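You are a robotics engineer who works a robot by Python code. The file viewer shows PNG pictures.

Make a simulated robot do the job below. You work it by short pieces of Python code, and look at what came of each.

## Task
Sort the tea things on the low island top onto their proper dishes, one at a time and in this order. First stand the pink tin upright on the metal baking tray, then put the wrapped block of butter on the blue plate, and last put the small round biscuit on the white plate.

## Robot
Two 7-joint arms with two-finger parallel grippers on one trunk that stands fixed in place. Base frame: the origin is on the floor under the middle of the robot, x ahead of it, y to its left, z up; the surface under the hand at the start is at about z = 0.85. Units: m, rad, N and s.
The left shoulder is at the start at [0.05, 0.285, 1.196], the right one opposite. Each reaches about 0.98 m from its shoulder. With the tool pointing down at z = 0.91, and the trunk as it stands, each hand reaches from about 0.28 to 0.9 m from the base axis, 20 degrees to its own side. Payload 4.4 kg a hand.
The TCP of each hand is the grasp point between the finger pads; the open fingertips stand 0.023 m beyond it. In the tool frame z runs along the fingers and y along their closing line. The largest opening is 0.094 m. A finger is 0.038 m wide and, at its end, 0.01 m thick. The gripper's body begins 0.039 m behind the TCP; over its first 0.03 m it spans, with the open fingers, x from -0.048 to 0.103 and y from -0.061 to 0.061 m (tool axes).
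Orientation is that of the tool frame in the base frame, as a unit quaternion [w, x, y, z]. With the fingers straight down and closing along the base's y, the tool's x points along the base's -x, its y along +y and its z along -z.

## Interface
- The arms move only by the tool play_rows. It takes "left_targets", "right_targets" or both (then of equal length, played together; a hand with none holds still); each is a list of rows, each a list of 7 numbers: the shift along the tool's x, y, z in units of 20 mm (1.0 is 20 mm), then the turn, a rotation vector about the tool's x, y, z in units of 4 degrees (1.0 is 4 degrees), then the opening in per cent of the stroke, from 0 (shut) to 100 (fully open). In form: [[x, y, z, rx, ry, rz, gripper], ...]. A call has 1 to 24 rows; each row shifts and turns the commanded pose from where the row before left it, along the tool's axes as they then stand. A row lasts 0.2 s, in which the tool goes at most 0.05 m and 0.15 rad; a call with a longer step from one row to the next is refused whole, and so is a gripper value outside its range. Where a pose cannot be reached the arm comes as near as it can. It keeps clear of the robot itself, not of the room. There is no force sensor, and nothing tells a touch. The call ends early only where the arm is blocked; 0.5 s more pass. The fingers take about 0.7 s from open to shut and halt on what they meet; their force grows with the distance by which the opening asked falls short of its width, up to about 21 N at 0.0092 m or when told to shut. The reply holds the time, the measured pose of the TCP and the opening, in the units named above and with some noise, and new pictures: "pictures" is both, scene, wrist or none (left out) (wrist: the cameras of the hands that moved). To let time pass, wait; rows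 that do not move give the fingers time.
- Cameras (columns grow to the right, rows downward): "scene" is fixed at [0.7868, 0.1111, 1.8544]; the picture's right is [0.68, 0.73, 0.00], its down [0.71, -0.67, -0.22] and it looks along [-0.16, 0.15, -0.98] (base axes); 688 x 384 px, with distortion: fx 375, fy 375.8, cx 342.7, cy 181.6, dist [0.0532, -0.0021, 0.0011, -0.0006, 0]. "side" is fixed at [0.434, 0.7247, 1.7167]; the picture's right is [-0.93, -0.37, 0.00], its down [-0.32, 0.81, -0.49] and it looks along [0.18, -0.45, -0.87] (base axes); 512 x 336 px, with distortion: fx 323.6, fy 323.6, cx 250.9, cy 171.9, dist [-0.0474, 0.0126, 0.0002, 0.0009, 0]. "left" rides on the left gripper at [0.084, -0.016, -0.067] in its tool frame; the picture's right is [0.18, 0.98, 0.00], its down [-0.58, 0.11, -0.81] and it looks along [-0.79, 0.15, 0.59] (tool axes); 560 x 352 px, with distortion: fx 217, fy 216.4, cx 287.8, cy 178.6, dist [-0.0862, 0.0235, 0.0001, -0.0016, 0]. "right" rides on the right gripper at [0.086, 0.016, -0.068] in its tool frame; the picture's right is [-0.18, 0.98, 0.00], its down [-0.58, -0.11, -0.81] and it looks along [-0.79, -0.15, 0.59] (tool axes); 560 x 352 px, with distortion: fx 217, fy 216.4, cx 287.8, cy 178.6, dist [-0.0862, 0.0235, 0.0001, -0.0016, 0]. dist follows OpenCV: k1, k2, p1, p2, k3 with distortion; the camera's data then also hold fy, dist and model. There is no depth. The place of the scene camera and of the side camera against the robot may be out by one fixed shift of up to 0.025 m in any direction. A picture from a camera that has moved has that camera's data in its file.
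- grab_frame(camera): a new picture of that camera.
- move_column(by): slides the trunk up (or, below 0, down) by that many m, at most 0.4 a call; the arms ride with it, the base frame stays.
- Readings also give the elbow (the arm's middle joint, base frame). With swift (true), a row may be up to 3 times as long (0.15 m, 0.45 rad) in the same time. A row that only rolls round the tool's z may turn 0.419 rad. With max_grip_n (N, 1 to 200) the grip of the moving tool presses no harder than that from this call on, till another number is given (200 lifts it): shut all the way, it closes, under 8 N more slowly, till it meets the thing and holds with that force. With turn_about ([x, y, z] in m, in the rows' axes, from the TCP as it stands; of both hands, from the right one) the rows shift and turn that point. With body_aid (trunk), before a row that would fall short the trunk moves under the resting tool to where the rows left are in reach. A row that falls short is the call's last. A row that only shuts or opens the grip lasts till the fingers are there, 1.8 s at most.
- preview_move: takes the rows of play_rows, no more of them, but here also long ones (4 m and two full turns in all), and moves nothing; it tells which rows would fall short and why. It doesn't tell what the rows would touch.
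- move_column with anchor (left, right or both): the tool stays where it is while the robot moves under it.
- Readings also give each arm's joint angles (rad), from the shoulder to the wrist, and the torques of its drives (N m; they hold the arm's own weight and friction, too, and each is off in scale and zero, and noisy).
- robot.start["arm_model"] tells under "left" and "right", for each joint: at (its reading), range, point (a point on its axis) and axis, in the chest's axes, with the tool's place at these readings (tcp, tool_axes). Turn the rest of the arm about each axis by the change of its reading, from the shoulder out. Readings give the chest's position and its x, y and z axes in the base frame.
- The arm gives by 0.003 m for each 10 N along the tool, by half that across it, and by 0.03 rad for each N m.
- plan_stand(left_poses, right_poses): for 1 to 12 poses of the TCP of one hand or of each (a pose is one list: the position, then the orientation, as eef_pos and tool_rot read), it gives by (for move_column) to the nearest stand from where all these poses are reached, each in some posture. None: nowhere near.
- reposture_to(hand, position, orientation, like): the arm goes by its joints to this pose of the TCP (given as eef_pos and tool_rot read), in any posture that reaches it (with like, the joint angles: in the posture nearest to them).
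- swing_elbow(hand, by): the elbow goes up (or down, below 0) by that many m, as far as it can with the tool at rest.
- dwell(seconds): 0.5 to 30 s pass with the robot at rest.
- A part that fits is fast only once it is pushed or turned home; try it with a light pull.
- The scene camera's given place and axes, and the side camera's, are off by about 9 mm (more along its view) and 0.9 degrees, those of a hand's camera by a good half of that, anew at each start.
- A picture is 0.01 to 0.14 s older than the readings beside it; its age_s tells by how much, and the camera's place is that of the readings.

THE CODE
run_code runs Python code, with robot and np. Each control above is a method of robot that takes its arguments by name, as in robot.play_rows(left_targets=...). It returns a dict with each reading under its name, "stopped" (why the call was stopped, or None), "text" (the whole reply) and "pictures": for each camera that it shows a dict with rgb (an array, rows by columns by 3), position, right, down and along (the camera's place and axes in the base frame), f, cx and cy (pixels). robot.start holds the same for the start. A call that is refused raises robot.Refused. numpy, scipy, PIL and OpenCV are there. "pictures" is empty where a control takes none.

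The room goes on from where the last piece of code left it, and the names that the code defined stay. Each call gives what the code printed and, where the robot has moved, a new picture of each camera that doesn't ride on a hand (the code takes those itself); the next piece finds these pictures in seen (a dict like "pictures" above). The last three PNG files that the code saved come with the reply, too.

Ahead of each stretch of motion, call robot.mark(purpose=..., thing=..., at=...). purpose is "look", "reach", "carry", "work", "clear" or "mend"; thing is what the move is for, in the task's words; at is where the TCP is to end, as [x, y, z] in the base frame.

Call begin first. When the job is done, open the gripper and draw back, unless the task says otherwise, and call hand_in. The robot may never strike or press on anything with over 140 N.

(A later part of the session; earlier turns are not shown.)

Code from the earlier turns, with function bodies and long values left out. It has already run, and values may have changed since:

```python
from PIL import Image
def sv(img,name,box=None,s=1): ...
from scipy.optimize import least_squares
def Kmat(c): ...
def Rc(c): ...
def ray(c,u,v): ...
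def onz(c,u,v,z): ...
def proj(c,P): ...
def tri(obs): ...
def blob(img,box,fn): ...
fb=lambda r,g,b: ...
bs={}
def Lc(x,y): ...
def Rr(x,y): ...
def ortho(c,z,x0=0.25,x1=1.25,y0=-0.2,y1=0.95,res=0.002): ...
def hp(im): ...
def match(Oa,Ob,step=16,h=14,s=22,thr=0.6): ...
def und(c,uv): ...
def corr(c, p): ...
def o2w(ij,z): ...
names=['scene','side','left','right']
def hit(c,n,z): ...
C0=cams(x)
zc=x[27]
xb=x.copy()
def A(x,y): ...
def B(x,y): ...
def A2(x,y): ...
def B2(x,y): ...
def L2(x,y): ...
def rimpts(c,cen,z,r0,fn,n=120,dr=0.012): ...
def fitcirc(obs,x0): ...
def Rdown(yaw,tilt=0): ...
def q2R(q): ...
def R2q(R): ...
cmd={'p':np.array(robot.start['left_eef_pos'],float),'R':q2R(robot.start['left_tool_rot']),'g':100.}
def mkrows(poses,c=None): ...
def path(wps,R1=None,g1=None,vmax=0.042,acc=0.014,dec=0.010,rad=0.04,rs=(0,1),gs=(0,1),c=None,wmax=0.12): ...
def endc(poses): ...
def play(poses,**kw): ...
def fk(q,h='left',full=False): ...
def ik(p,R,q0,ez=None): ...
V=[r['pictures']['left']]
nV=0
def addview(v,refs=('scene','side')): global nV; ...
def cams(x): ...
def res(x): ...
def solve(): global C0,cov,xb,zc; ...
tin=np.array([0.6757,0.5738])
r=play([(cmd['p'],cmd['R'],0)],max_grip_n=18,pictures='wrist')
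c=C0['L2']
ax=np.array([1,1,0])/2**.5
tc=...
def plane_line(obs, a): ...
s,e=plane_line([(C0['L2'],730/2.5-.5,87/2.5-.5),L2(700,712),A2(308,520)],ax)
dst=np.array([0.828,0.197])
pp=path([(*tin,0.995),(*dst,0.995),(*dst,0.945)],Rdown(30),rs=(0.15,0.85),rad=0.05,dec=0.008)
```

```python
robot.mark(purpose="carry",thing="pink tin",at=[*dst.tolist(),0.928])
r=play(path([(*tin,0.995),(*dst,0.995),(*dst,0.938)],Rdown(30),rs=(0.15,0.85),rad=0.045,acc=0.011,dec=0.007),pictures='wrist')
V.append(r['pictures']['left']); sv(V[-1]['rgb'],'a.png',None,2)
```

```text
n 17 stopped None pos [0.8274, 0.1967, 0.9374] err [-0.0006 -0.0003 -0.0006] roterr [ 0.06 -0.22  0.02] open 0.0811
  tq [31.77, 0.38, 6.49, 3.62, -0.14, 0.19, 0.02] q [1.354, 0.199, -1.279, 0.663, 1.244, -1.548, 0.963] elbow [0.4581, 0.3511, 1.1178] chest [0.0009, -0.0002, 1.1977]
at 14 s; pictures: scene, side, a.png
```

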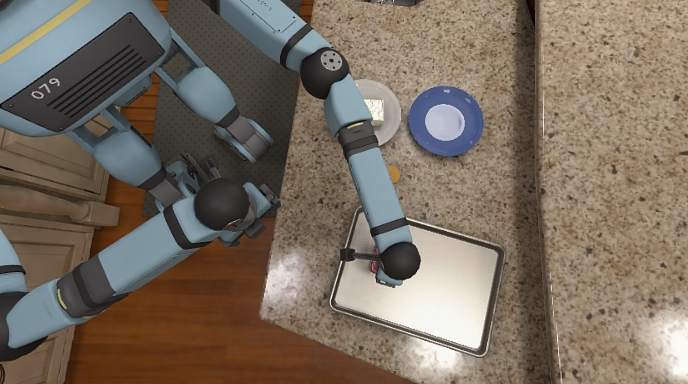

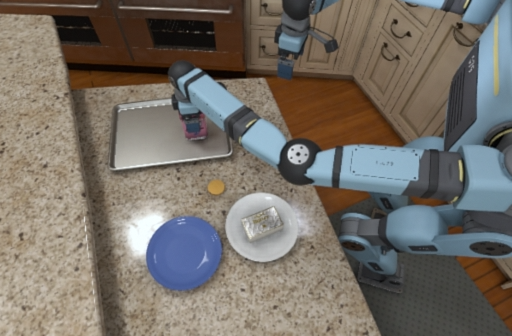

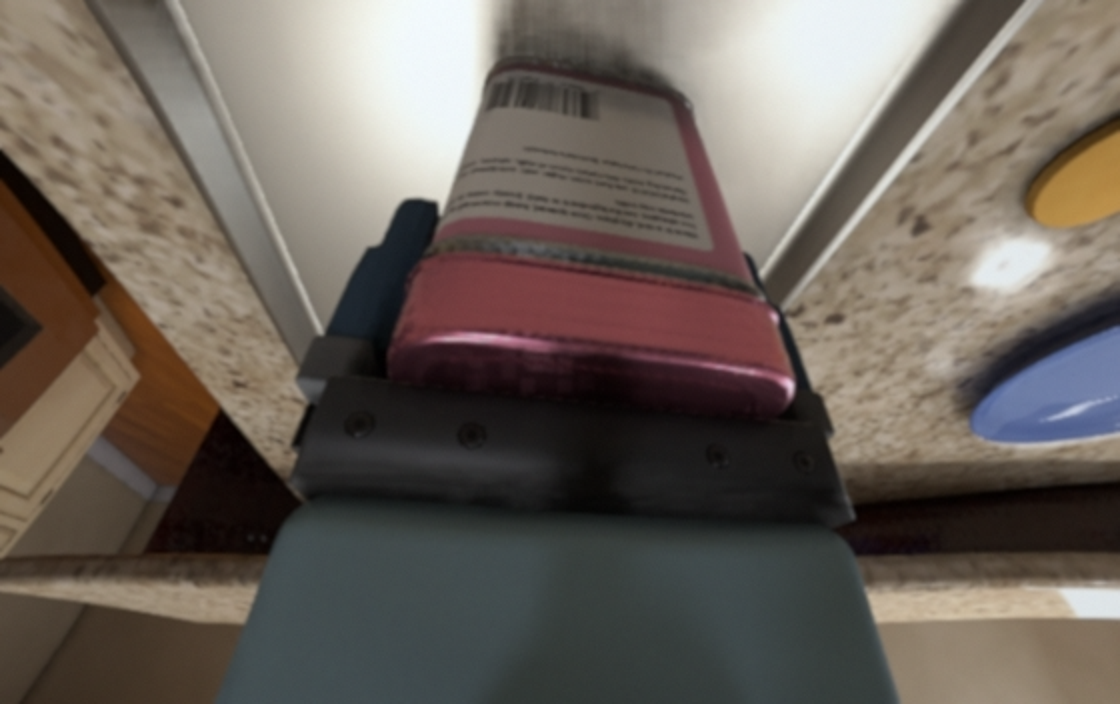

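```python
addview(V[-1]); solve()
a30=np.array([-0.5,0.866,0])
pe=lambda x,y:np.array([0.62+x*0.001,-0.05+y*0.001,0.8455])
print('floor edge',plane_line([(C0['L3'],220/2-.5,115/2-.5),(C0['scene'],*proj(C0['scene'],pe(350,178))[0])],a30))
print('floor edge',plane_line([(C0['L3'],860/2-.5,130/2-.5),(C0['scene'],*proj(C0['scene'],pe(230,372))[0])],a30))
r=play([((*dst,z),cmd['R'],0) for z in (0.933,0.929,0.927)],pictures='wrist')
sv(r['pictures']['left']['rgb'],'a.png',None,2)
```

```text
L3 scene 30 [-0.0012 -0.0004]
L3 side 23 [-0.0015  0.0003]
left mount [ 0.     -0.0001 -0.0101 -0.0026 -0.0025 -0.0069] sd [0.0008 0.0019 0.0015 0.001  0.0013 0.0011] zc 0.8427830013965434 sd 0.0023076981534570877
[[ 0.0002 -0.0001  0.0001  0.0001  0.0002 -0.0012]
 [ 0.     -0.0007  0.0001  0.0004  0.0001  0.0014]
 [ 0.0004  0.     -0.0006  0.0005 -0.0001 -0.0008]
 [-0.0003  0.0003  0.0003 -0.0012 -0.0004  0.0003]
 [-0.0003  0.0005 -0.0002 -0.0002 -0.0002 -0.0008]]
floor edge (array([-0.3732,  0.8561]), array([0., 0.]))
floor edge (array([-0.1477,  0.8561]), array([0., 0.]))
n 3 stopped None pos [0.8287, 0.1978, 0.9315] err [0.0007 0.0008 0.0045] roterr [ 0.06 -0.22  0.02] open 0.0811
  tq [25.25, 0.2, 4.53, 2.81, 0.06, -0.02, -0.05] q [1.347, 0.19, -1.278, 0.646, 1.239, -1.539, 0.953] elbow [0.4595, 0.348, 1.1139] chest [-0.0002, -0.0004, 1.1973]
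at 15 s; pictures: scene, side, a.png
```

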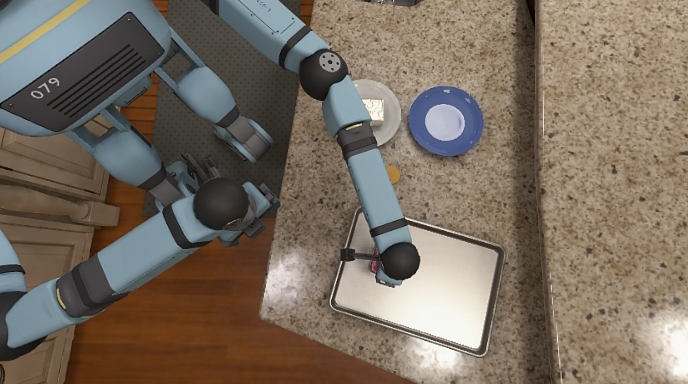

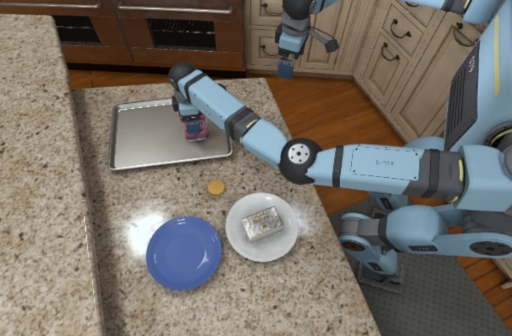

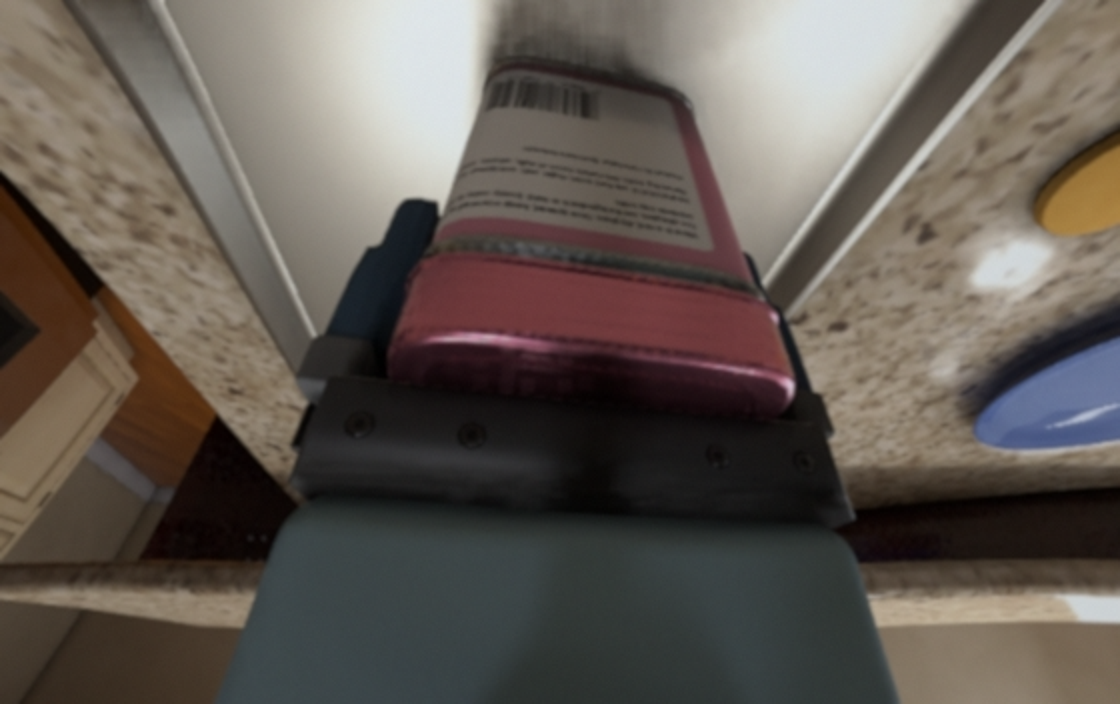

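```python
bc=np.array([tri([A(*a),B(*b),L2(*l)])[0] for a,b,l in [((187,195),(965,770),(368,293)),((335,197),(800,845),(579,520)),((335,280),(757,747),(438,598)),((187,279),(919,685),(218,402))]])
print(bc,bc.mean(0)); d=(bc[1]-bc[0])+(bc[2]-bc[3]); print('heading',np.degrees(np.arctan2(d[1],d[0])))
but=bc.mean(0)[:2]
robot.mark(purpose="clear",thing="pink tin",at=[*dst.tolist(),1.0])
r=play([((*dst,0.930),cmd['R'],0),((*dst,0.930),cmd['R'],100)])
assert r['left_opening']>0.09
pp=path([(*dst,1.025),(*but,1.0),(*but,0.945)],Rdown(45),g1=88,rs=(0.25,0.9),gs=(0.4,0.8),rad=0.035)
print(np.array([p[0] for p in pp]))
print(robot.preview_move(left_targets=mkrows(pp))['text'])
robot.mark(purpose="reach",thing="wrapped block of butter",at=[*but.tolist(),0.945])
r=play(pp,pictures='wrist')
V.append(r['pictures']['left']); sv(V[-1]['rgb'],'a.png',None,2.5)
```

```text
[[0.4554 0.4142 0.8875]
 [0.5231 0.483  0.8864]
 [0.5646 0.4419 0.8873]
 [0.4971 0.3743 0.886 ]] [0.5101 0.4284 0.8868]
heading 45.268901347393985
n 2 stopped None pos [0.8288, 0.1977, 0.9312] err [0.0008 0.0007 0.0012] roterr [ 0.14 -0.08  0.02] open 0.0939
  tq [29.46, 1.46, 5.59, 3.36, -0.09, 0.0, 0.02] q [1.347, 0.19, -1.276, 0.646, 1.239, -1.541, 0.955] elbow [0.4557, 0.3445, 1.1111] chest [-0.0002, 0.0008, 1.1977]
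[[0.828  0.197  0.9383]
 [0.828  0.197  0.9604]
 [0.8277 0.1972 0.9962]
 [0.8064 0.2127 1.0227]
 [0.773  0.237  1.0207]
 [0.7396 0.2613 1.018 ]
 [0.7062 0.2856 1.0154]
 [0.6728 0.31   1.0128]
 [0.6394 0.3343 1.0102]
 [0.606  0.3586 1.0075]
 [0.5726 0.3829 1.0049]
 [0.5392 0.4072 1.0023]
 [0.5149 0.4249 0.9882]
 [0.5101 0.4284 0.9647]
 [0.5101 0.4284 0.9499]
 [0.5101 0.4284 0.945 ]]
every row is in reach
n 16 stopped None pos [0.5109, 0.4263, 0.9455] err [ 0.0008 -0.0021  0.0005] roterr [-0.04  0.11 -0.23] open 0.0832
  tq [14.76, 8.74, 10.61, 2.09, -0.08, 0.14, 0.01] q [1.07, 1.222, -1.201, 1.962, 1.377, -1.536, 1.491] elbow [0.1963, 0.6702, 1.1237] chest [-0.0001, 0.0002, 1.195]
at 19 s; pictures: scene, side, a.png
```

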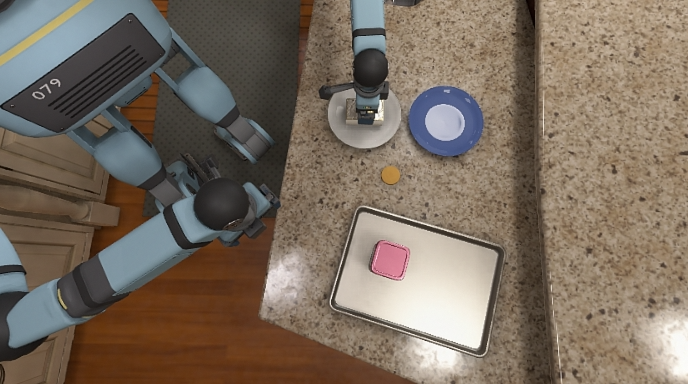

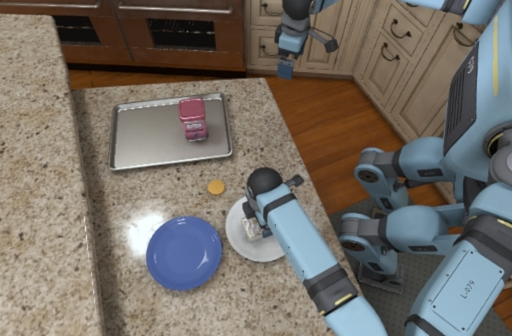

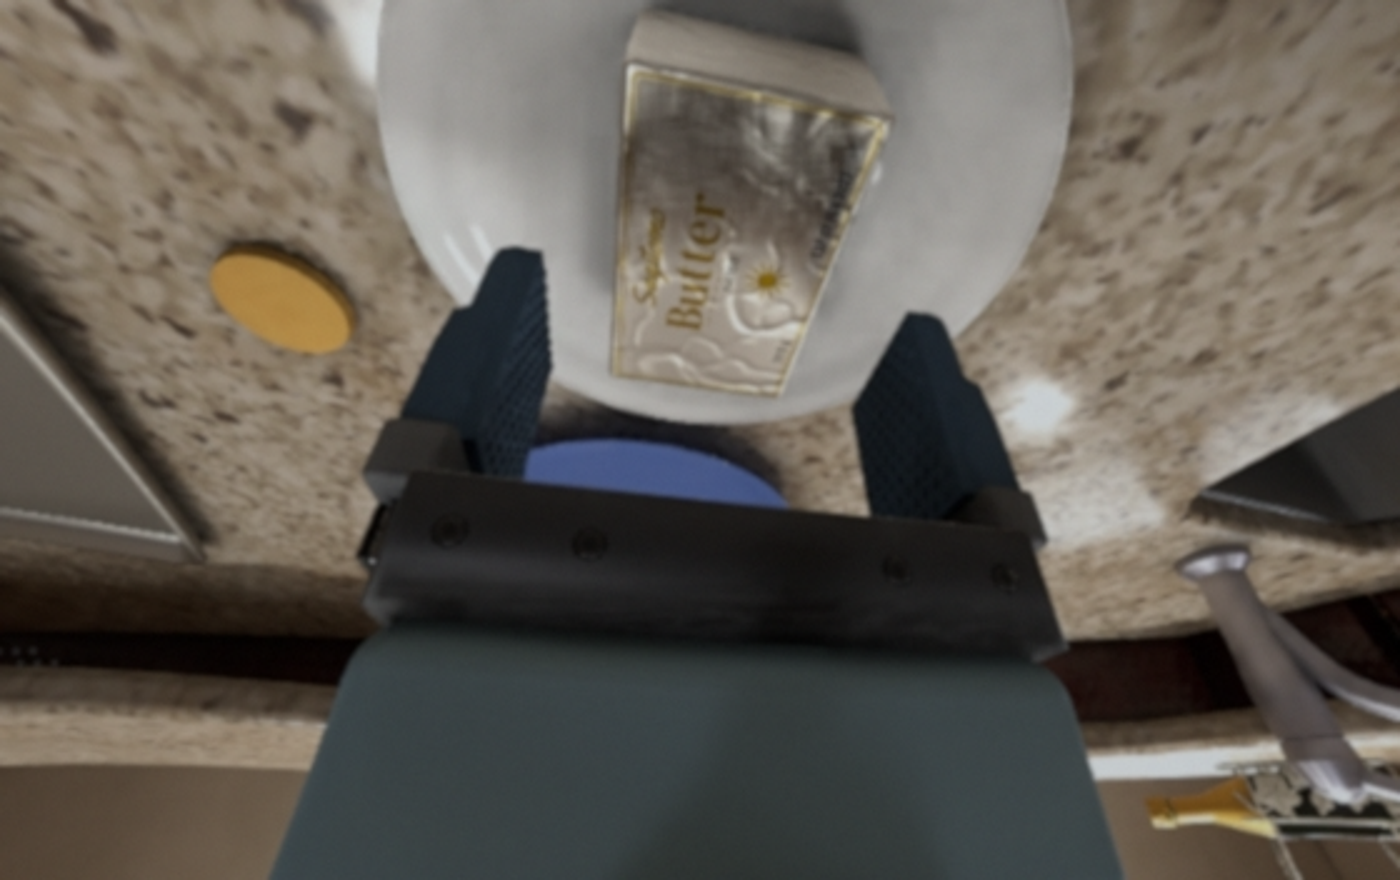

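```python
addview(V[-1]); solve()
def H(k,x,y,s=2.5): return (C0[k],x/s-.5,y/s-.5)
bc=[]
for a,b,l,h in [((187,195),(965,770),(368,293),(892,119)),((335,197),(800,845),(579,520),(782,398)),((335,280),(757,747),(438,598),(610,376)),((187,279),(919,685),(218,402),(626,61))]:
    p,e=tri([A(*a),B(*b),L2(*l),H('L4',*h)]); bc.append(p); print(p,e,onz(*H('L4',*h),0.887))
bc=np.array(bc); print(bc.mean(0))
print('bottom',tri([L2(378,229),H('L4',866,57)]), plane_line([L2(305,300),H('L4',750,30)],ax))
print(np.array([onz(*H('L4',*h),0.887) for h in [(892,119),(782,398),(610,376),(626,61)]]).mean(0))
```

```text
L4 scene 47 [ 0.0006 -0.0001]
L4 side 37 [ 0.0007 -0.0002]
left mount [ 0.0001 -0.0001 -0.0101 -0.0028 -0.0023 -0.0071] sd [0.0008 0.0019 0.0015 0.0009 0.0012 0.001 ] zc 0.8429090760930368 sd 0.0023031476548507224
[[ 0.0002 -0.      0.0001  0.0002  0.0001 -0.001 ]
 [-0.0001 -0.0006  0.0001  0.0005 -0.0001  0.0015]
 [ 0.0004  0.0001 -0.0006  0.0006 -0.0002 -0.0007]
 [-0.0003  0.0003  0.0003 -0.0012 -0.0006  0.0004]
 [-0.0003  0.0005 -0.0002 -0.0001 -0.0004 -0.0007]
 [ 0.0001 -0.0003  0.0002 -0.0005  0.0009 -0.0006]]
[0.4553 0.4144 0.8878] [0.0005, 0.0023, 0.0022, 0.0004] [0.4549 0.4148 0.887 ]
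[0.5229 0.4833 0.8873] [0.0012, 0.0002, 0.0017, 0.0008] [0.5231 0.4847 0.887 ]
[0.5651 0.4417 0.8875] [0.0016, 0.0006, 0.0011, 0.0013] [0.5667 0.4413 0.887 ]
[0.4973 0.3739 0.8857] [0.0, 0.0009, 0.0012, 0.0012] [0.497  0.3725 0.887 ]
[0.5101 0.4283 0.8871]
bottom (array([0.455 , 0.4135, 0.8537]), [0.0012, 0.0012]) (array([0.5958, 0.9212]), array([-0., -0.]))
[0.5104 0.4283 0.887 ]
at 19 s; pictures: none, as the robot has not moved
```

```python
but=np.array([0.5101,0.4290])
robot.mark(purpose="reach",thing="wrapped block of butter",at=[*but.tolist(),0.882])
r=play(path([(*but,0.882)],Rdown(45.2),vmax=0.025,dec=0.006),pictures='wrist')
V.append(r['pictures']['left']); sv(V[-1]['rgb'],'a.png',None,2)
assert r['stopped'] is None and abs(r['left_eef_pos'][2]-0.882)<0.002
r=play([(cmd['p'],cmd['R'],0)],max_grip_n=12,pictures='wrist')
sv(r['pictures']['left']['rgb'],'b.png',None,2)
```

```text
n 6 stopped None pos [0.5097, 0.4287, 0.8817] err [-0.0004 -0.0003 -0.0003] roterr [-0.    0.   -0.02] open 0.0832
  tq [14.79, 9.06, 10.65, 2.49, -0.08, 0.21, 0.0] q [0.977, 1.196, -1.237, 1.913, 1.299, -1.431, 1.491] elbow [0.1954, 0.6711, 1.104] chest [-0.0001, 0.0002, 1.195]
n 1 stopped None pos [0.5097, 0.4287, 0.8818] err [-0.0004 -0.0003 -0.0002] roterr [-0.    0.   -0.02] open 0.0623
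  tq [14.79, 9.7, 10.49, 2.38, -0.07, 0.26, 0.02] q [0.977, 1.196, -1.237, 1.913, 1.299, -1.431, 1.489] elbow [0.1954, 0.6711, 1.104] chest [-0.0001, 0.0002, 1.195]
at 22 s; pictures: scene, side, a.png, b.png
```

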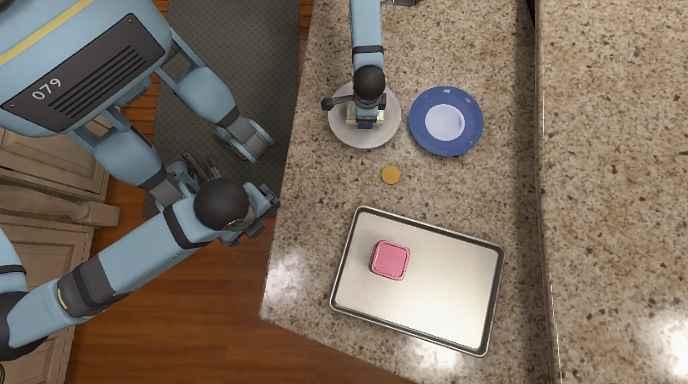

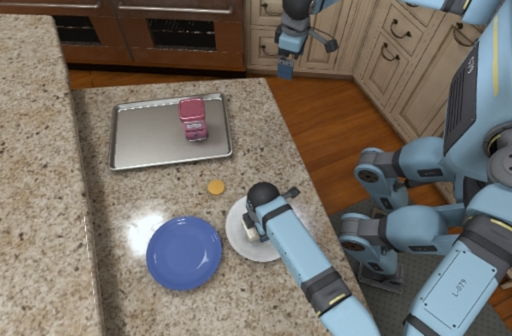

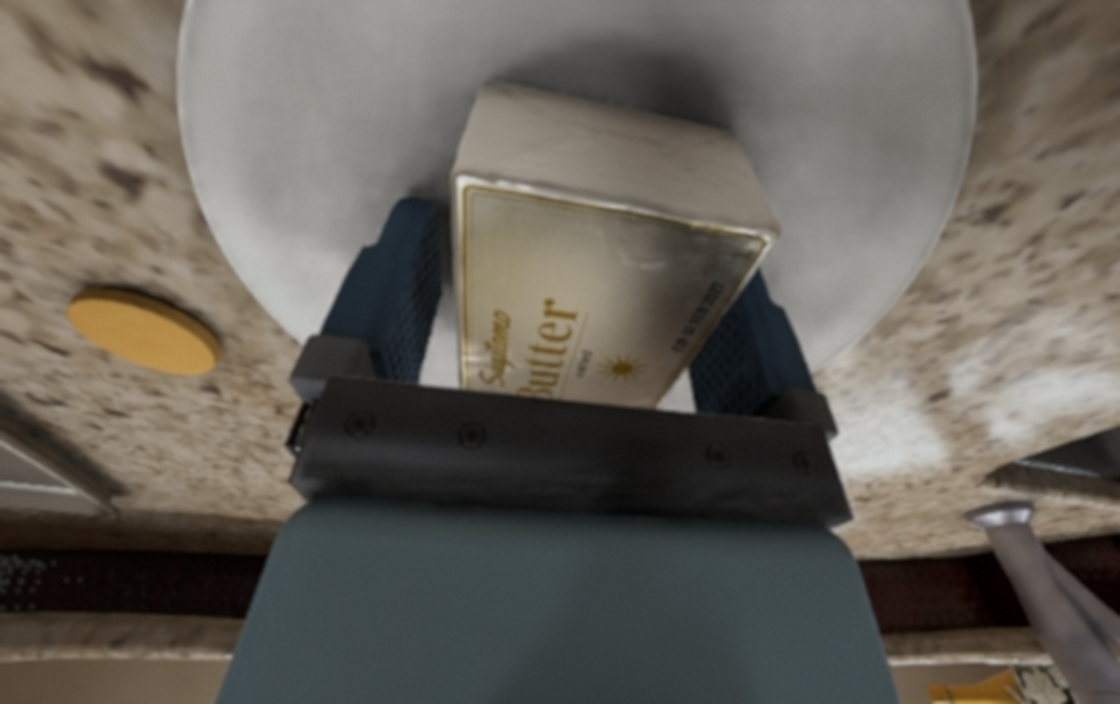

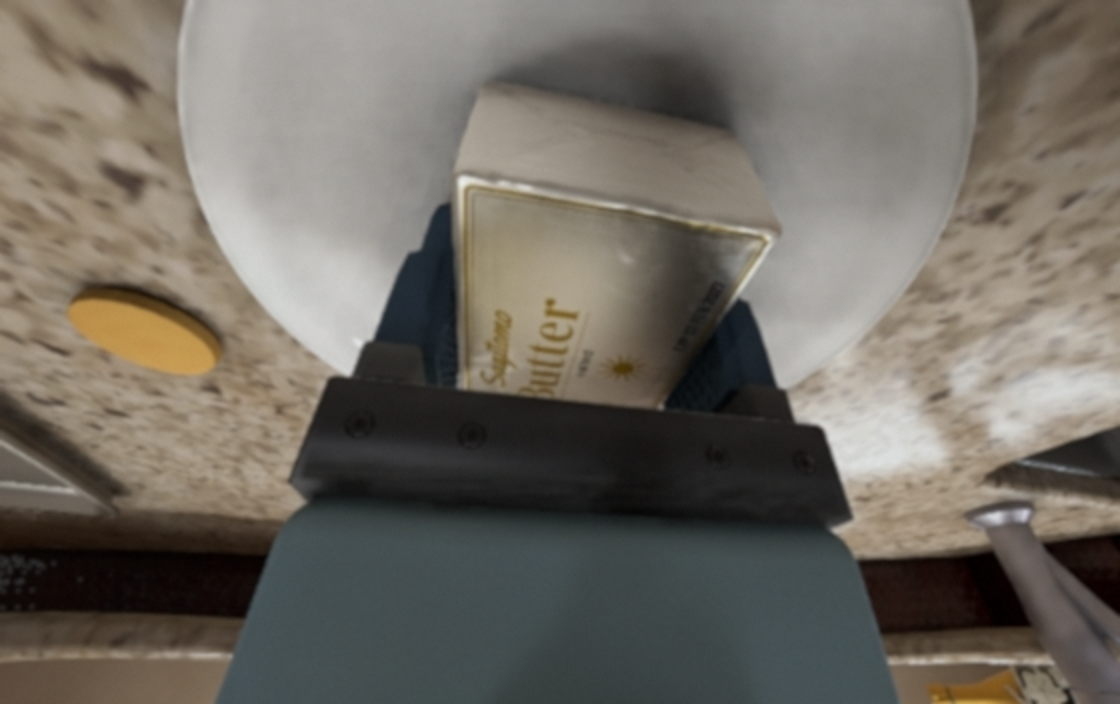

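```python
addview(V[-1]); solve()
print('butter bottom',tri([L2(378,229),H('L5',730,131,2)]),'top',tri([L2(368,293),H('L5',780,234,2),H('L4',892,119)]))
blue=np.array([0.675,0.572])
robot.mark(purpose="carry",thing="wrapped block of butter",at=[*blue.tolist(),0.882])
pp=path([(*but,0.935),(*blue,0.935),(*blue,0.887)],Rdown(45.2),rad=0.04,acc=0.010,dec=0.006,vmax=0.036)
pp+=[((*blue,z),Rdown(45.2),0) for z in (0.884,0.882)]
r=play(pp,pictures='wrist')
V.append(r['pictures']['left']); sv(V[-1]['rgb'],'a.png',None,2)
```

```text
L5 scene 28 [0.0023 0.0003]
L5 side 24 [0.0023 0.0005]
left mount [ 0.0003 -0.0001 -0.0101 -0.0028 -0.0022 -0.0071] sd [0.0007 0.0019 0.0015 0.0008 0.0012 0.001 ] zc 0.8430967144074869 sd 0.002298646858919687
[[ 0.0001  0.      0.0001  0.0002 -0.0001 -0.0009]
 [-0.0001 -0.0005  0.0002  0.0005 -0.0002  0.0016]
 [ 0.0004  0.0001 -0.0007  0.0005 -0.0004 -0.0006]
 [-0.0004  0.0004  0.0003 -0.0013 -0.0007  0.0005]
 [-0.0002  0.0006 -0.0002 -0.0001 -0.0004 -0.0007]
 [ 0.0001 -0.0002  0.0002 -0.0006  0.0008 -0.0005]
 [ 0.0001 -0.0005 -0.0001  0.0004  0.0007 -0.0005]]
butter bottom (array([0.4561, 0.4135, 0.8515]), [0.0012, 0.0012]) top (array([0.4547, 0.4161, 0.8867]), [0.0004, 0.0005, 0.0008])
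n 15 stopped None pos [0.6756, 0.5713, 0.8808] err [ 0.0006 -0.0007 -0.0012] roterr [-0.    0.   -0.02] open 0.0623
  tq [22.92, 8.56, 11.05, 2.57, -0.16, 0.19, 0.05] q [1.105, 0.965, -1.185, 1.175, 1.335, -1.466, 0.96] elbow [0.2797, 0.6214, 1.0897] chest [-0.0, -0.0002, 1.198]
at 26 s; pictures: scene, side, a.png
```

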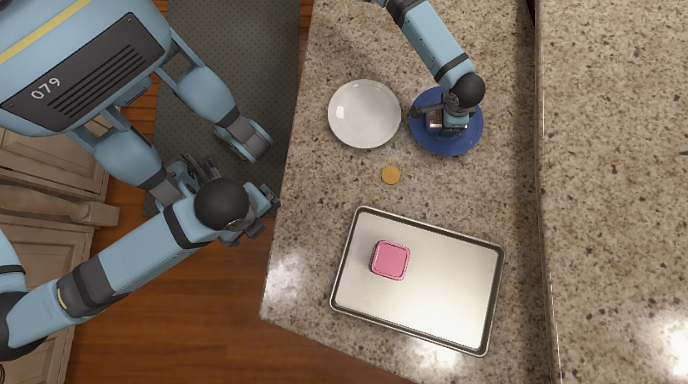

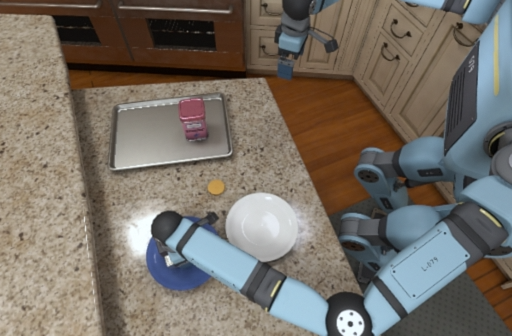

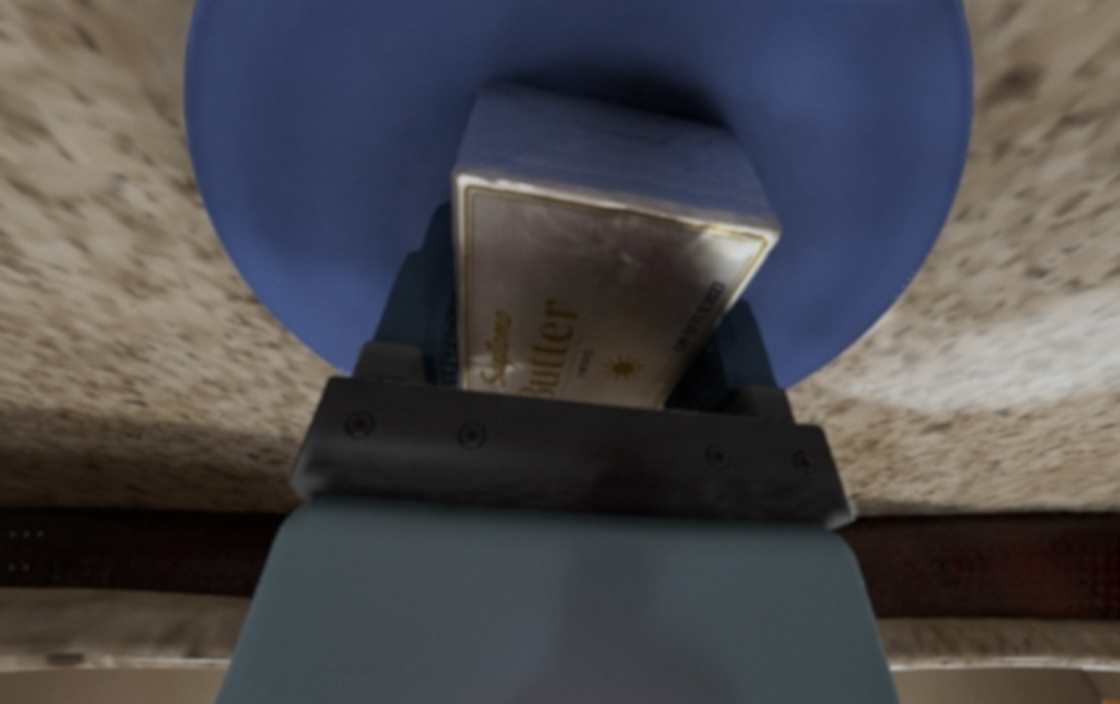

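```python
r=play([((*blue,z),cmd['R'],0) for z in (0.880,0.879)],pictures='wrist')
sv(r['pictures']['left']['rgb'],'a.png',None,2)
```

```text
n 2 stopped None pos [0.6758, 0.5713, 0.8808] err [ 0.0008 -0.0007  0.0018] roterr [-0.    0.   -0.02] open 0.0623
  tq [19.02, 7.6, 8.97, 2.13, -0.03, 0.27, 0.01] q [1.105, 0.963, -1.185, 1.171, 1.333, -1.466, 0.958] elbow [0.2823, 0.6194, 1.0922] chest [-0.0005, -0.0006, 1.198]
at 26 s; pictures: scene, side, a.png
```

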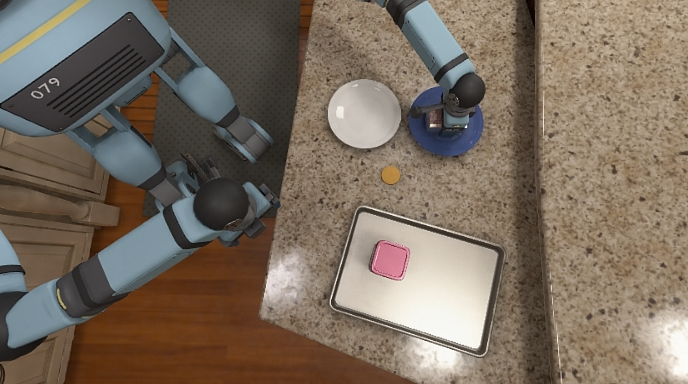

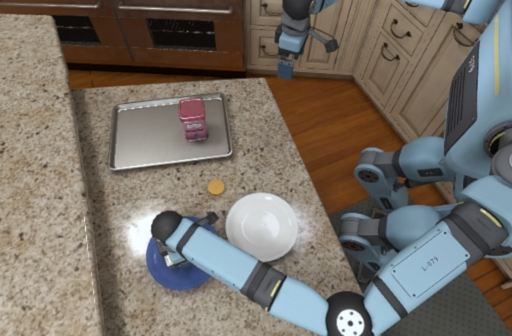

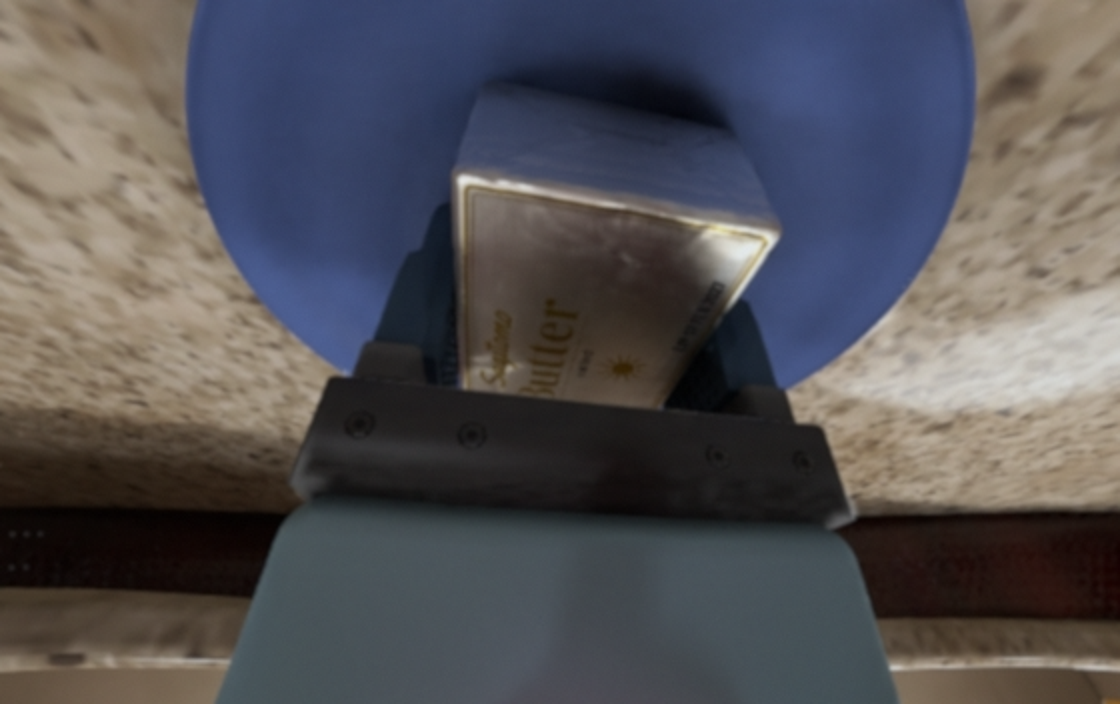

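```python
print('biscuit',tri([(C0[c],*bs[c][0]) for c in bs]))
fr=lambda r,g,b:r-b
obs=[(C0[k],rimpts(C0[k],(0.680,0.361),0.849,0.025,fr,dr=0.008)) for k in names+['L0','L4','L5']]
fb_,e=fitcirc(obs,[0.680,0.361,0.849,0.025]); print(fb_,e)
bis=fb_[:2]
robot.mark(purpose="clear",thing="wrapped block of butter",at=[*blue.tolist(),0.94])
r=play([(cmd['p'],cmd['R'],85)])
assert r['left_opening']>0.075
robot.mark(purpose="reach",thing="small round biscuit",at=[*bis.tolist(),0.895])
pp=path([(*blue,0.955),(*bis,0.945),(*bis,0.895)],Rdown(45.2),g1=76,gs=(0.4,0.7),rad=0.035,acc=0.012,dec=0.008,vmax=0.038)
print(np.array([p[0] for p in pp]))
r=play(pp,pictures='wrist')
V.append(r['pictures']['left']); sv(V[-1]['rgb'],'a.png',None,2.5)
```

```text
biscuit (array([0.679 , 0.3622, 0.8504]), [0.0005, 0.0005, 0.0005, 0.0011])
[0.6793 0.3615 0.8506 0.0252] 0.0006041692408087426
n 1 stopped None pos [0.6747, 0.5715, 0.8799] err [-0.0003 -0.0005  0.0009] roterr [-0.    0.   -0.02] open 0.0799
  tq [21.39, 9.34, 9.84, 2.55, -0.08, 0.18, 0.05] q [1.103, 0.963, -1.185, 1.171, 1.333, -1.463, 0.958] elbow [0.2815, 0.6176, 1.086] chest [-0.0004, -0.0005, 1.1979]
[[0.675  0.572  0.8854]
 [0.675  0.572  0.9026]
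 [0.675  0.5711 0.9304]
 [0.6755 0.5487 0.9527]
 [0.6762 0.5149 0.9523]
 [0.6769 0.481  0.9507]
 [0.6775 0.4471 0.9491]
 [0.6782 0.4132 0.9475]
 [0.6789 0.3814 0.9438]
 [0.6792 0.3642 0.9268]
 [0.6793 0.3615 0.9093]
 [0.6793 0.3615 0.8986]
 [0.6793 0.3615 0.895 ]]
n 13 stopped None pos [0.6803, 0.3605, 0.895] err [ 0.001 -0.001  0.   ] roterr [0.06 0.15 0.08] open 0.0708
  tq [23.41, 5.02, 10.98, 3.1, -0.14, 0.24, 0.05] q [1.147, 0.782, -1.241, 1.415, 1.276, -1.548, 1.381] elbow [0.3343, 0.5687, 1.0721] chest [0.0002, -0.0001, 1.1945]
at 30 s; pictures: scene, side, a.png
```

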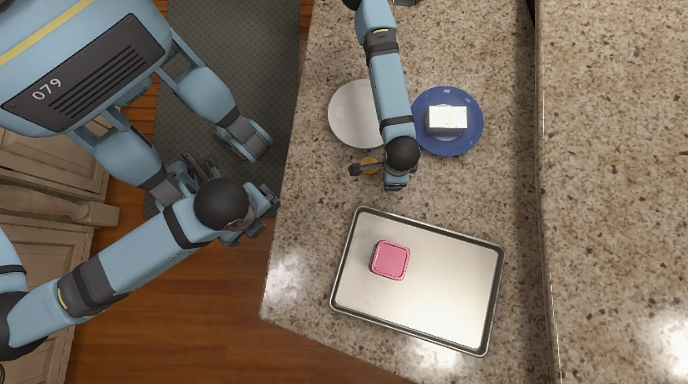

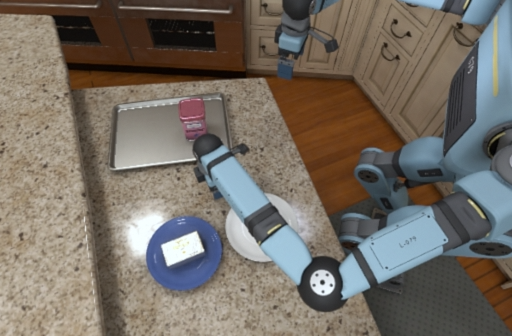

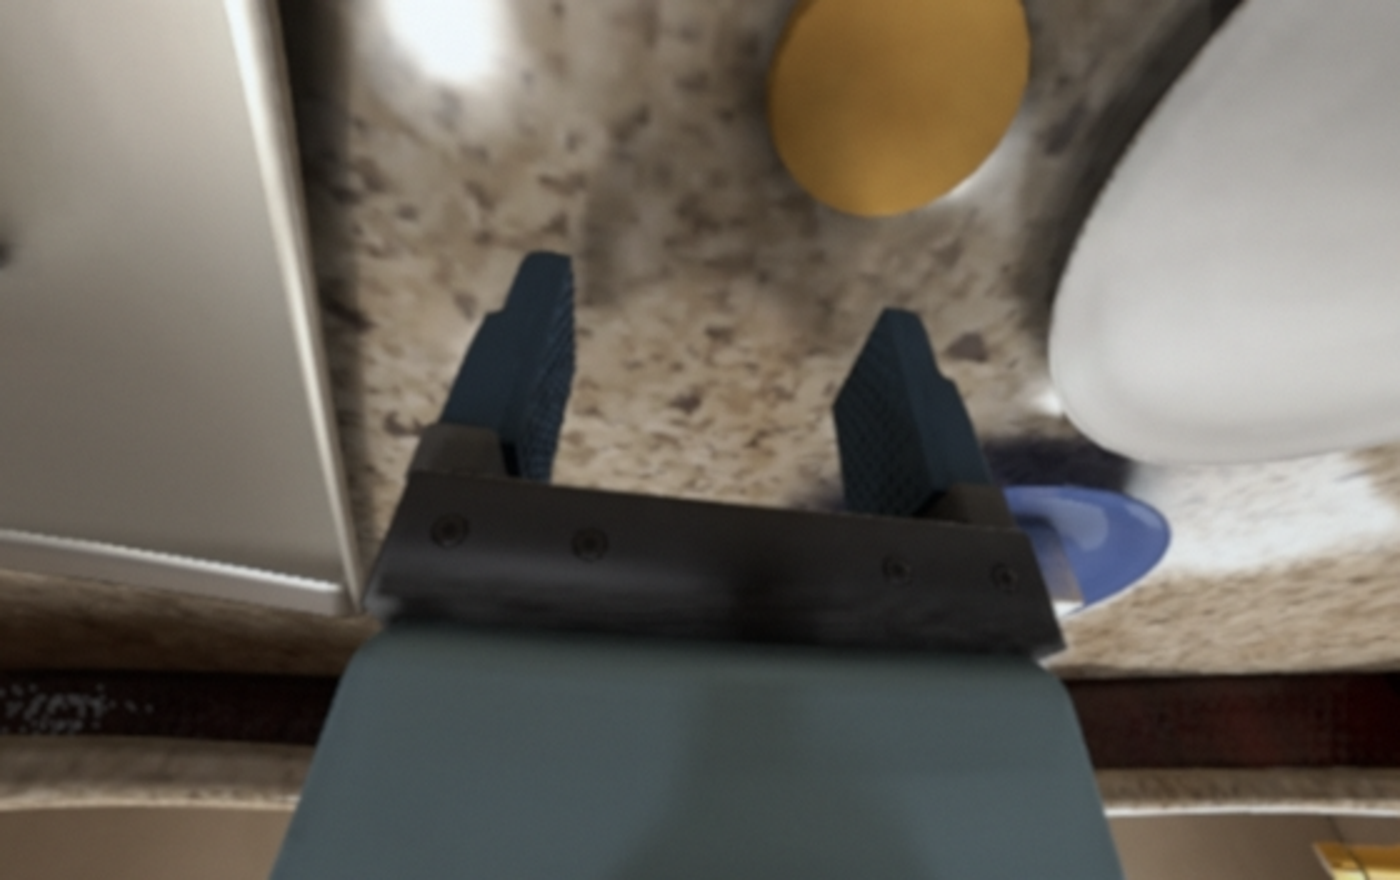

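```python
import time
addview(V[-1]); solve(); kL='L%d'%(nV-1)
def cur(cam):
    p=robot.grab_frame(camera=cam)['pictures'][cam]
    if cam=='left': return corr(p,xb[12:18])
    d=dict(C0[cam]); d['rgb']=p['rgb']; return d
def bisfit(c,guess,z=0.8506):
    pts=rimpts(c,guess,z,0.025,fr,dr=0.009); pts=pts[(pts[:,1]>4)&(pts[:,1]<c['rgb'].shape[0]-4)]
    P=hit(c,und(c,pts),z)[:,:2]
    s=least_squares(lambda x:np.linalg.norm(P-x[:2],axis=1)-x[2],[*guess,0.025],loss='cauchy',f_scale=0.0004); return s.x,len(pts),np.median(abs(s.fun))
g=onz(*H(kL,900,80),0.8506)[:2]; print(g)
print('at arrival',bisfit(C0[kL],g))
for i in range(3):
    time.sleep(0.5); c=cur('left'); print(bisfit(c,g))
cs=cur('scene'); print('scene',bisfit(cs,g))
sv(cs['rgb'],'a.png',(310,70,500,230),6)
Image.fromarray(ortho(c,0.8506,0.5,0.8,0.2,0.5,0.0004)).save('b.png')
# fingertip corners in the tool frame, scaled by the known opening
Rm=q2R(r['left_tool_rot']);pm=np.array(r['left_eef_pos']);cc=corr(V[-1],xb[12:18])
for nm,(a,b) in dict(near=((571,256),(885,309)),far=((577,368),(832,405))).items():
    o,d1=ray(cc,a[0]/2.5-.5,a[1]/2.5-.5);_,d2=ray(cc,b[0]/2.5-.5,b[1]/2.5-.5)
    o=Rm.inv().apply(o-pm);d1=Rm.inv().apply(d1);d2=Rm.inv().apply(d2)
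    t=np.linalg.lstsq(np.c_[-d1,d2],np.array([0,0.0708,0]),rcond=None)[0]; print(nm,o+t[0]*d1,o+t[1]*d2,'cam',o)
```

```text
L6 scene 18 [-0.001   0.0038]
L6 side 3 [0.0007 0.0003]
left mount [ 0.0003 -0.0001 -0.0101 -0.0027 -0.0024 -0.0072] sd [0.0007 0.0019 0.0015 0.0008 0.0011 0.001 ] zc 0.8431167540369074 sd 0.0022956017211123634
[[ 0.0001  0.0001  0.0001  0.0001  0.0001 -0.0009]
 [-0.0002 -0.0005  0.0002  0.0004 -0.0001  0.0016]
 [ 0.0004  0.0002 -0.0007  0.0004 -0.0003 -0.0006]
 [-0.0004  0.0005  0.0002 -0.0014 -0.0006  0.0005]
 [-0.0002  0.0007 -0.0002 -0.0003 -0.0003 -0.0006]
 [ 0.     -0.0002  0.0002 -0.0006  0.0009 -0.0005]
 [ 0.0001 -0.0004 -0.0001  0.0003  0.0008 -0.0004]
 [ 0.0001 -0.0003  0.0002  0.0007 -0.0008 -0.0002]]
[0.6196 0.3354]
at arrival (array([0.6215, 0.3384, 0.0254]), 80, np.float64(0.0001894321164031959))
(array([0.6216, 0.3386, 0.0255]), 80, np.float64(0.00017622364406151905))
(array([0.6216, 0.3386, 0.0255]), 80, np.float64(0.00018524853039523538))
(array([0.6216, 0.3386, 0.0255]), 80, np.float64(0.0001749707228417656))
scene (array([0.622 , 0.3391, 0.025 ]), 120, np.float64(0.0005119313343924497))
near [ 0.0203 -0.0345  0.0257] [0.0201 0.0363 0.0255] cam [ 0.0924 -0.0153 -0.0733]
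far [-0.0156 -0.0341  0.0273] [-0.0161  0.0367  0.0268] cam [ 0.0924 -0.0153 -0.0733]
at 30 s; pictures: a.png, b.png
```

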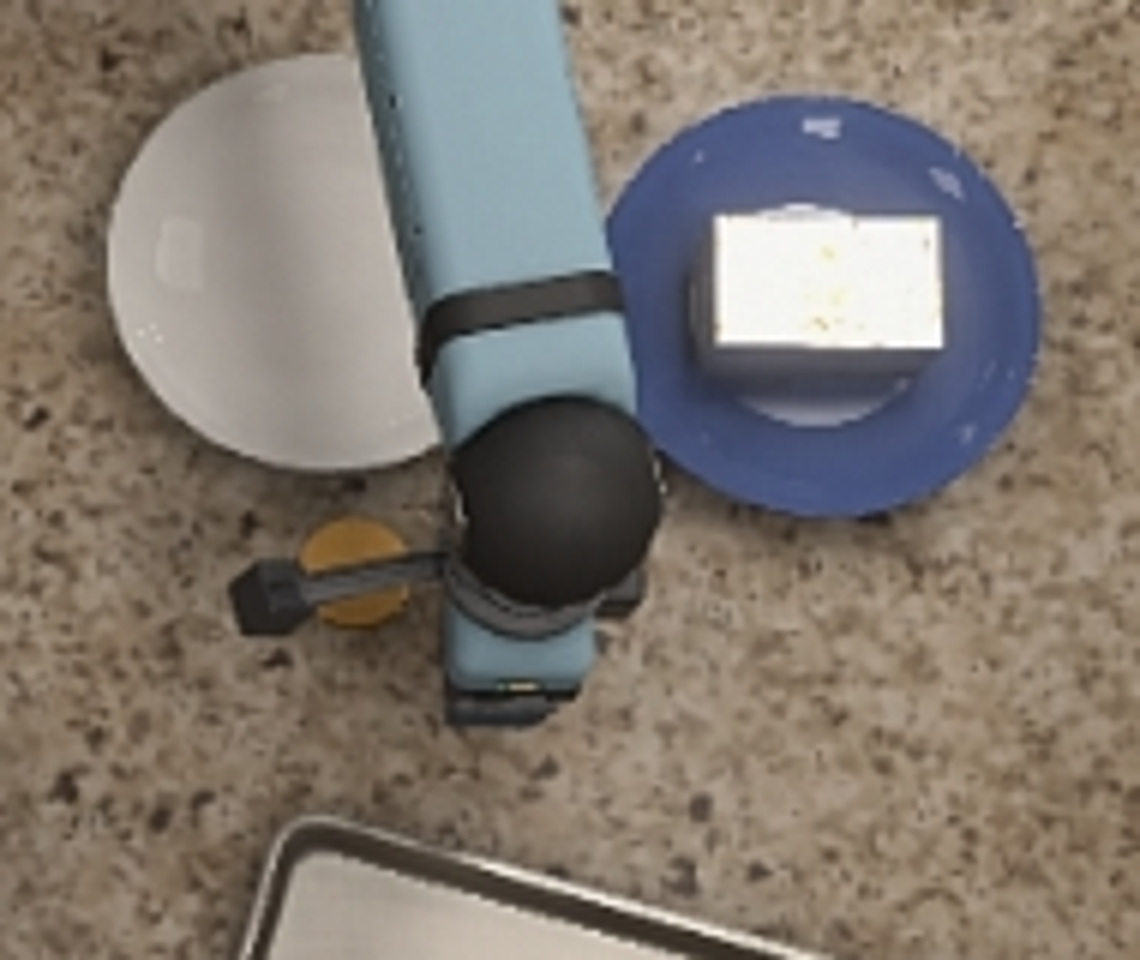

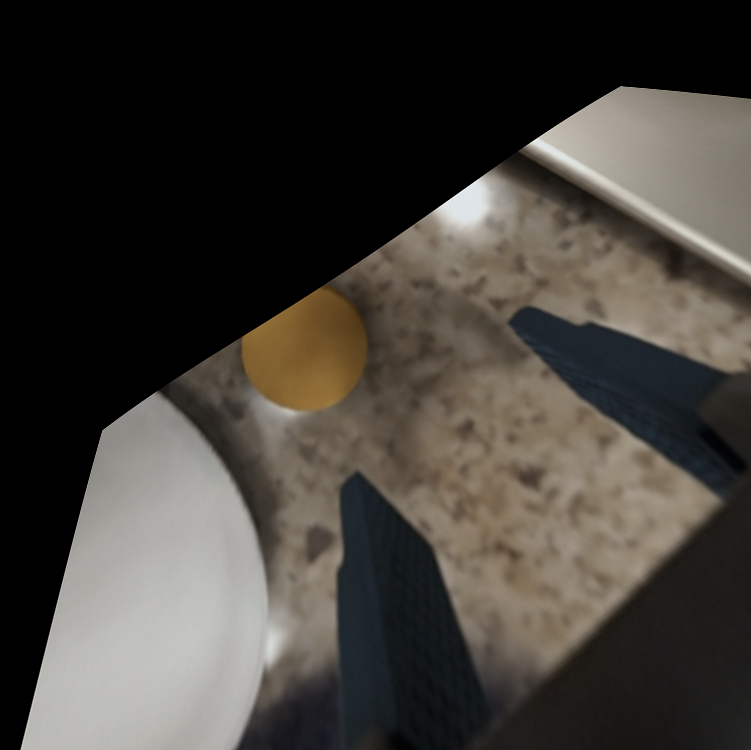

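```python
bis=np.array([0.6217,0.3387])
robot.mark(purpose="reach",thing="small round biscuit",at=[*bis.tolist(),0.872])
pp=path([(*bis,0.903),(*bis,0.886)],Rdown(-25),rs=(0,0.85),rad=0.012,wmax=0.145)
print(len(pp)); 
wc=np.array([0.510,0.428])
print([round(float(min(np.linalg.norm((p+R.apply([sx,sy,0]))[:2]-wc) for sx in(-.019,.019) for sy in(-.052,-.035,.035,.052))),3) for p,R,g in pp])
pv=robot.preview_move(left_targets=mkrows(pp+[((*bis,0.87),Rdown(-25),76),((*bis,0.92),Rdown(-25),76),((*wc,0.92),Rdown(-15),76),((*wc,0.875),Rdown(-15),76)]))['text']; print(pv)
assert 'every row' in pv
r=play(pp,pictures='wrist')
V.append(r['pictures']['left']); sv(V[-1]['rgb'],'a.png',None,2.5)
print(bisfit(corr(V[-1],xb[12:18]),bis))
```

```text
16
[0.126, 0.124, 0.121, 0.118, 0.116, 0.116, 0.117, 0.118, 0.12, 0.121, 0.121, 0.121, 0.12, 0.12, 0.12, 0.12]
every row is in reach
n 16 stopped None pos [0.6218, 0.3383, 0.8864] err [ 0.0001 -0.0004  0.0004] roterr [-0.25 -0.06 -0.18] open 0.0708
  tq [21.5, 6.04, 11.03, 2.69, -0.12, 0.15, 0.04] q [1.155, 0.869, -1.337, 1.628, 1.304, -1.496, 0.3] elbow [0.3171, 0.5958, 1.0844] chest [-0.0003, -0.0008, 1.1939]
(array([0.6199, 0.3374, 0.0254]), 120, np.float64(0.0003202829980440379))
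at 33 s; pictures: scene, side, a.png
```

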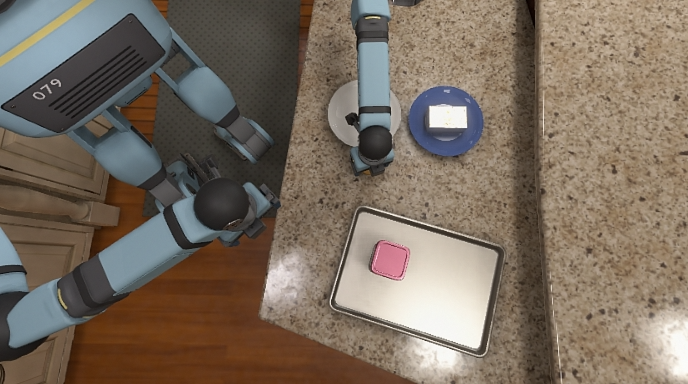

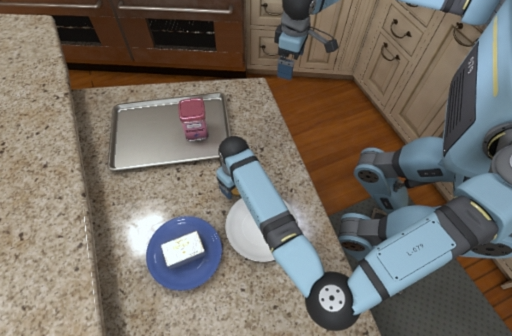

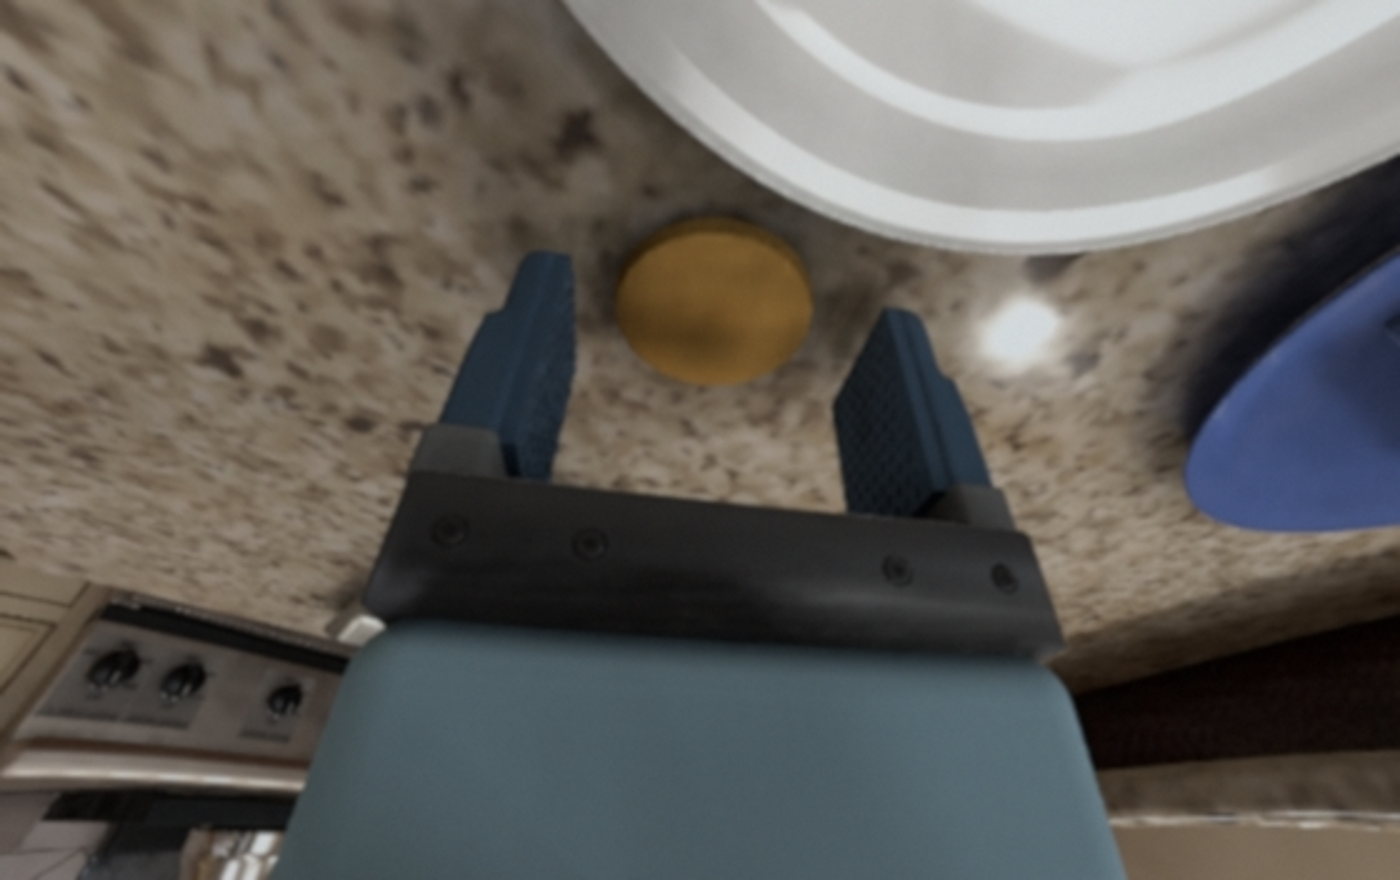

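```python
bis=np.array([0.6210,0.3382])
r=play([((*bis,z),cmd['R'],76) for z in (0.881,0.876,0.873,0.871)],pictures='wrist')
V.append(r['pictures']['left']); sv(V[-1]['rgb'],'a.png',(180,60,400,200),6)
```

```text
n 4 stopped None pos [0.6226, 0.337, 0.8727] err [ 0.0016 -0.0012  0.0017] roterr [-0.02 -0.11 -0.07] open 0.0707
  tq [19.0, 4.99, 9.45, 1.91, -0.1, 0.26, -0.05] q [1.138, 0.86, -1.342, 1.614, 1.288, -1.477, 0.298] elbow [0.3139, 0.5923, 1.0781] chest [-0.0007, -0.0008, 1.194]
at 34 s; pictures: scene, side, a.png
```

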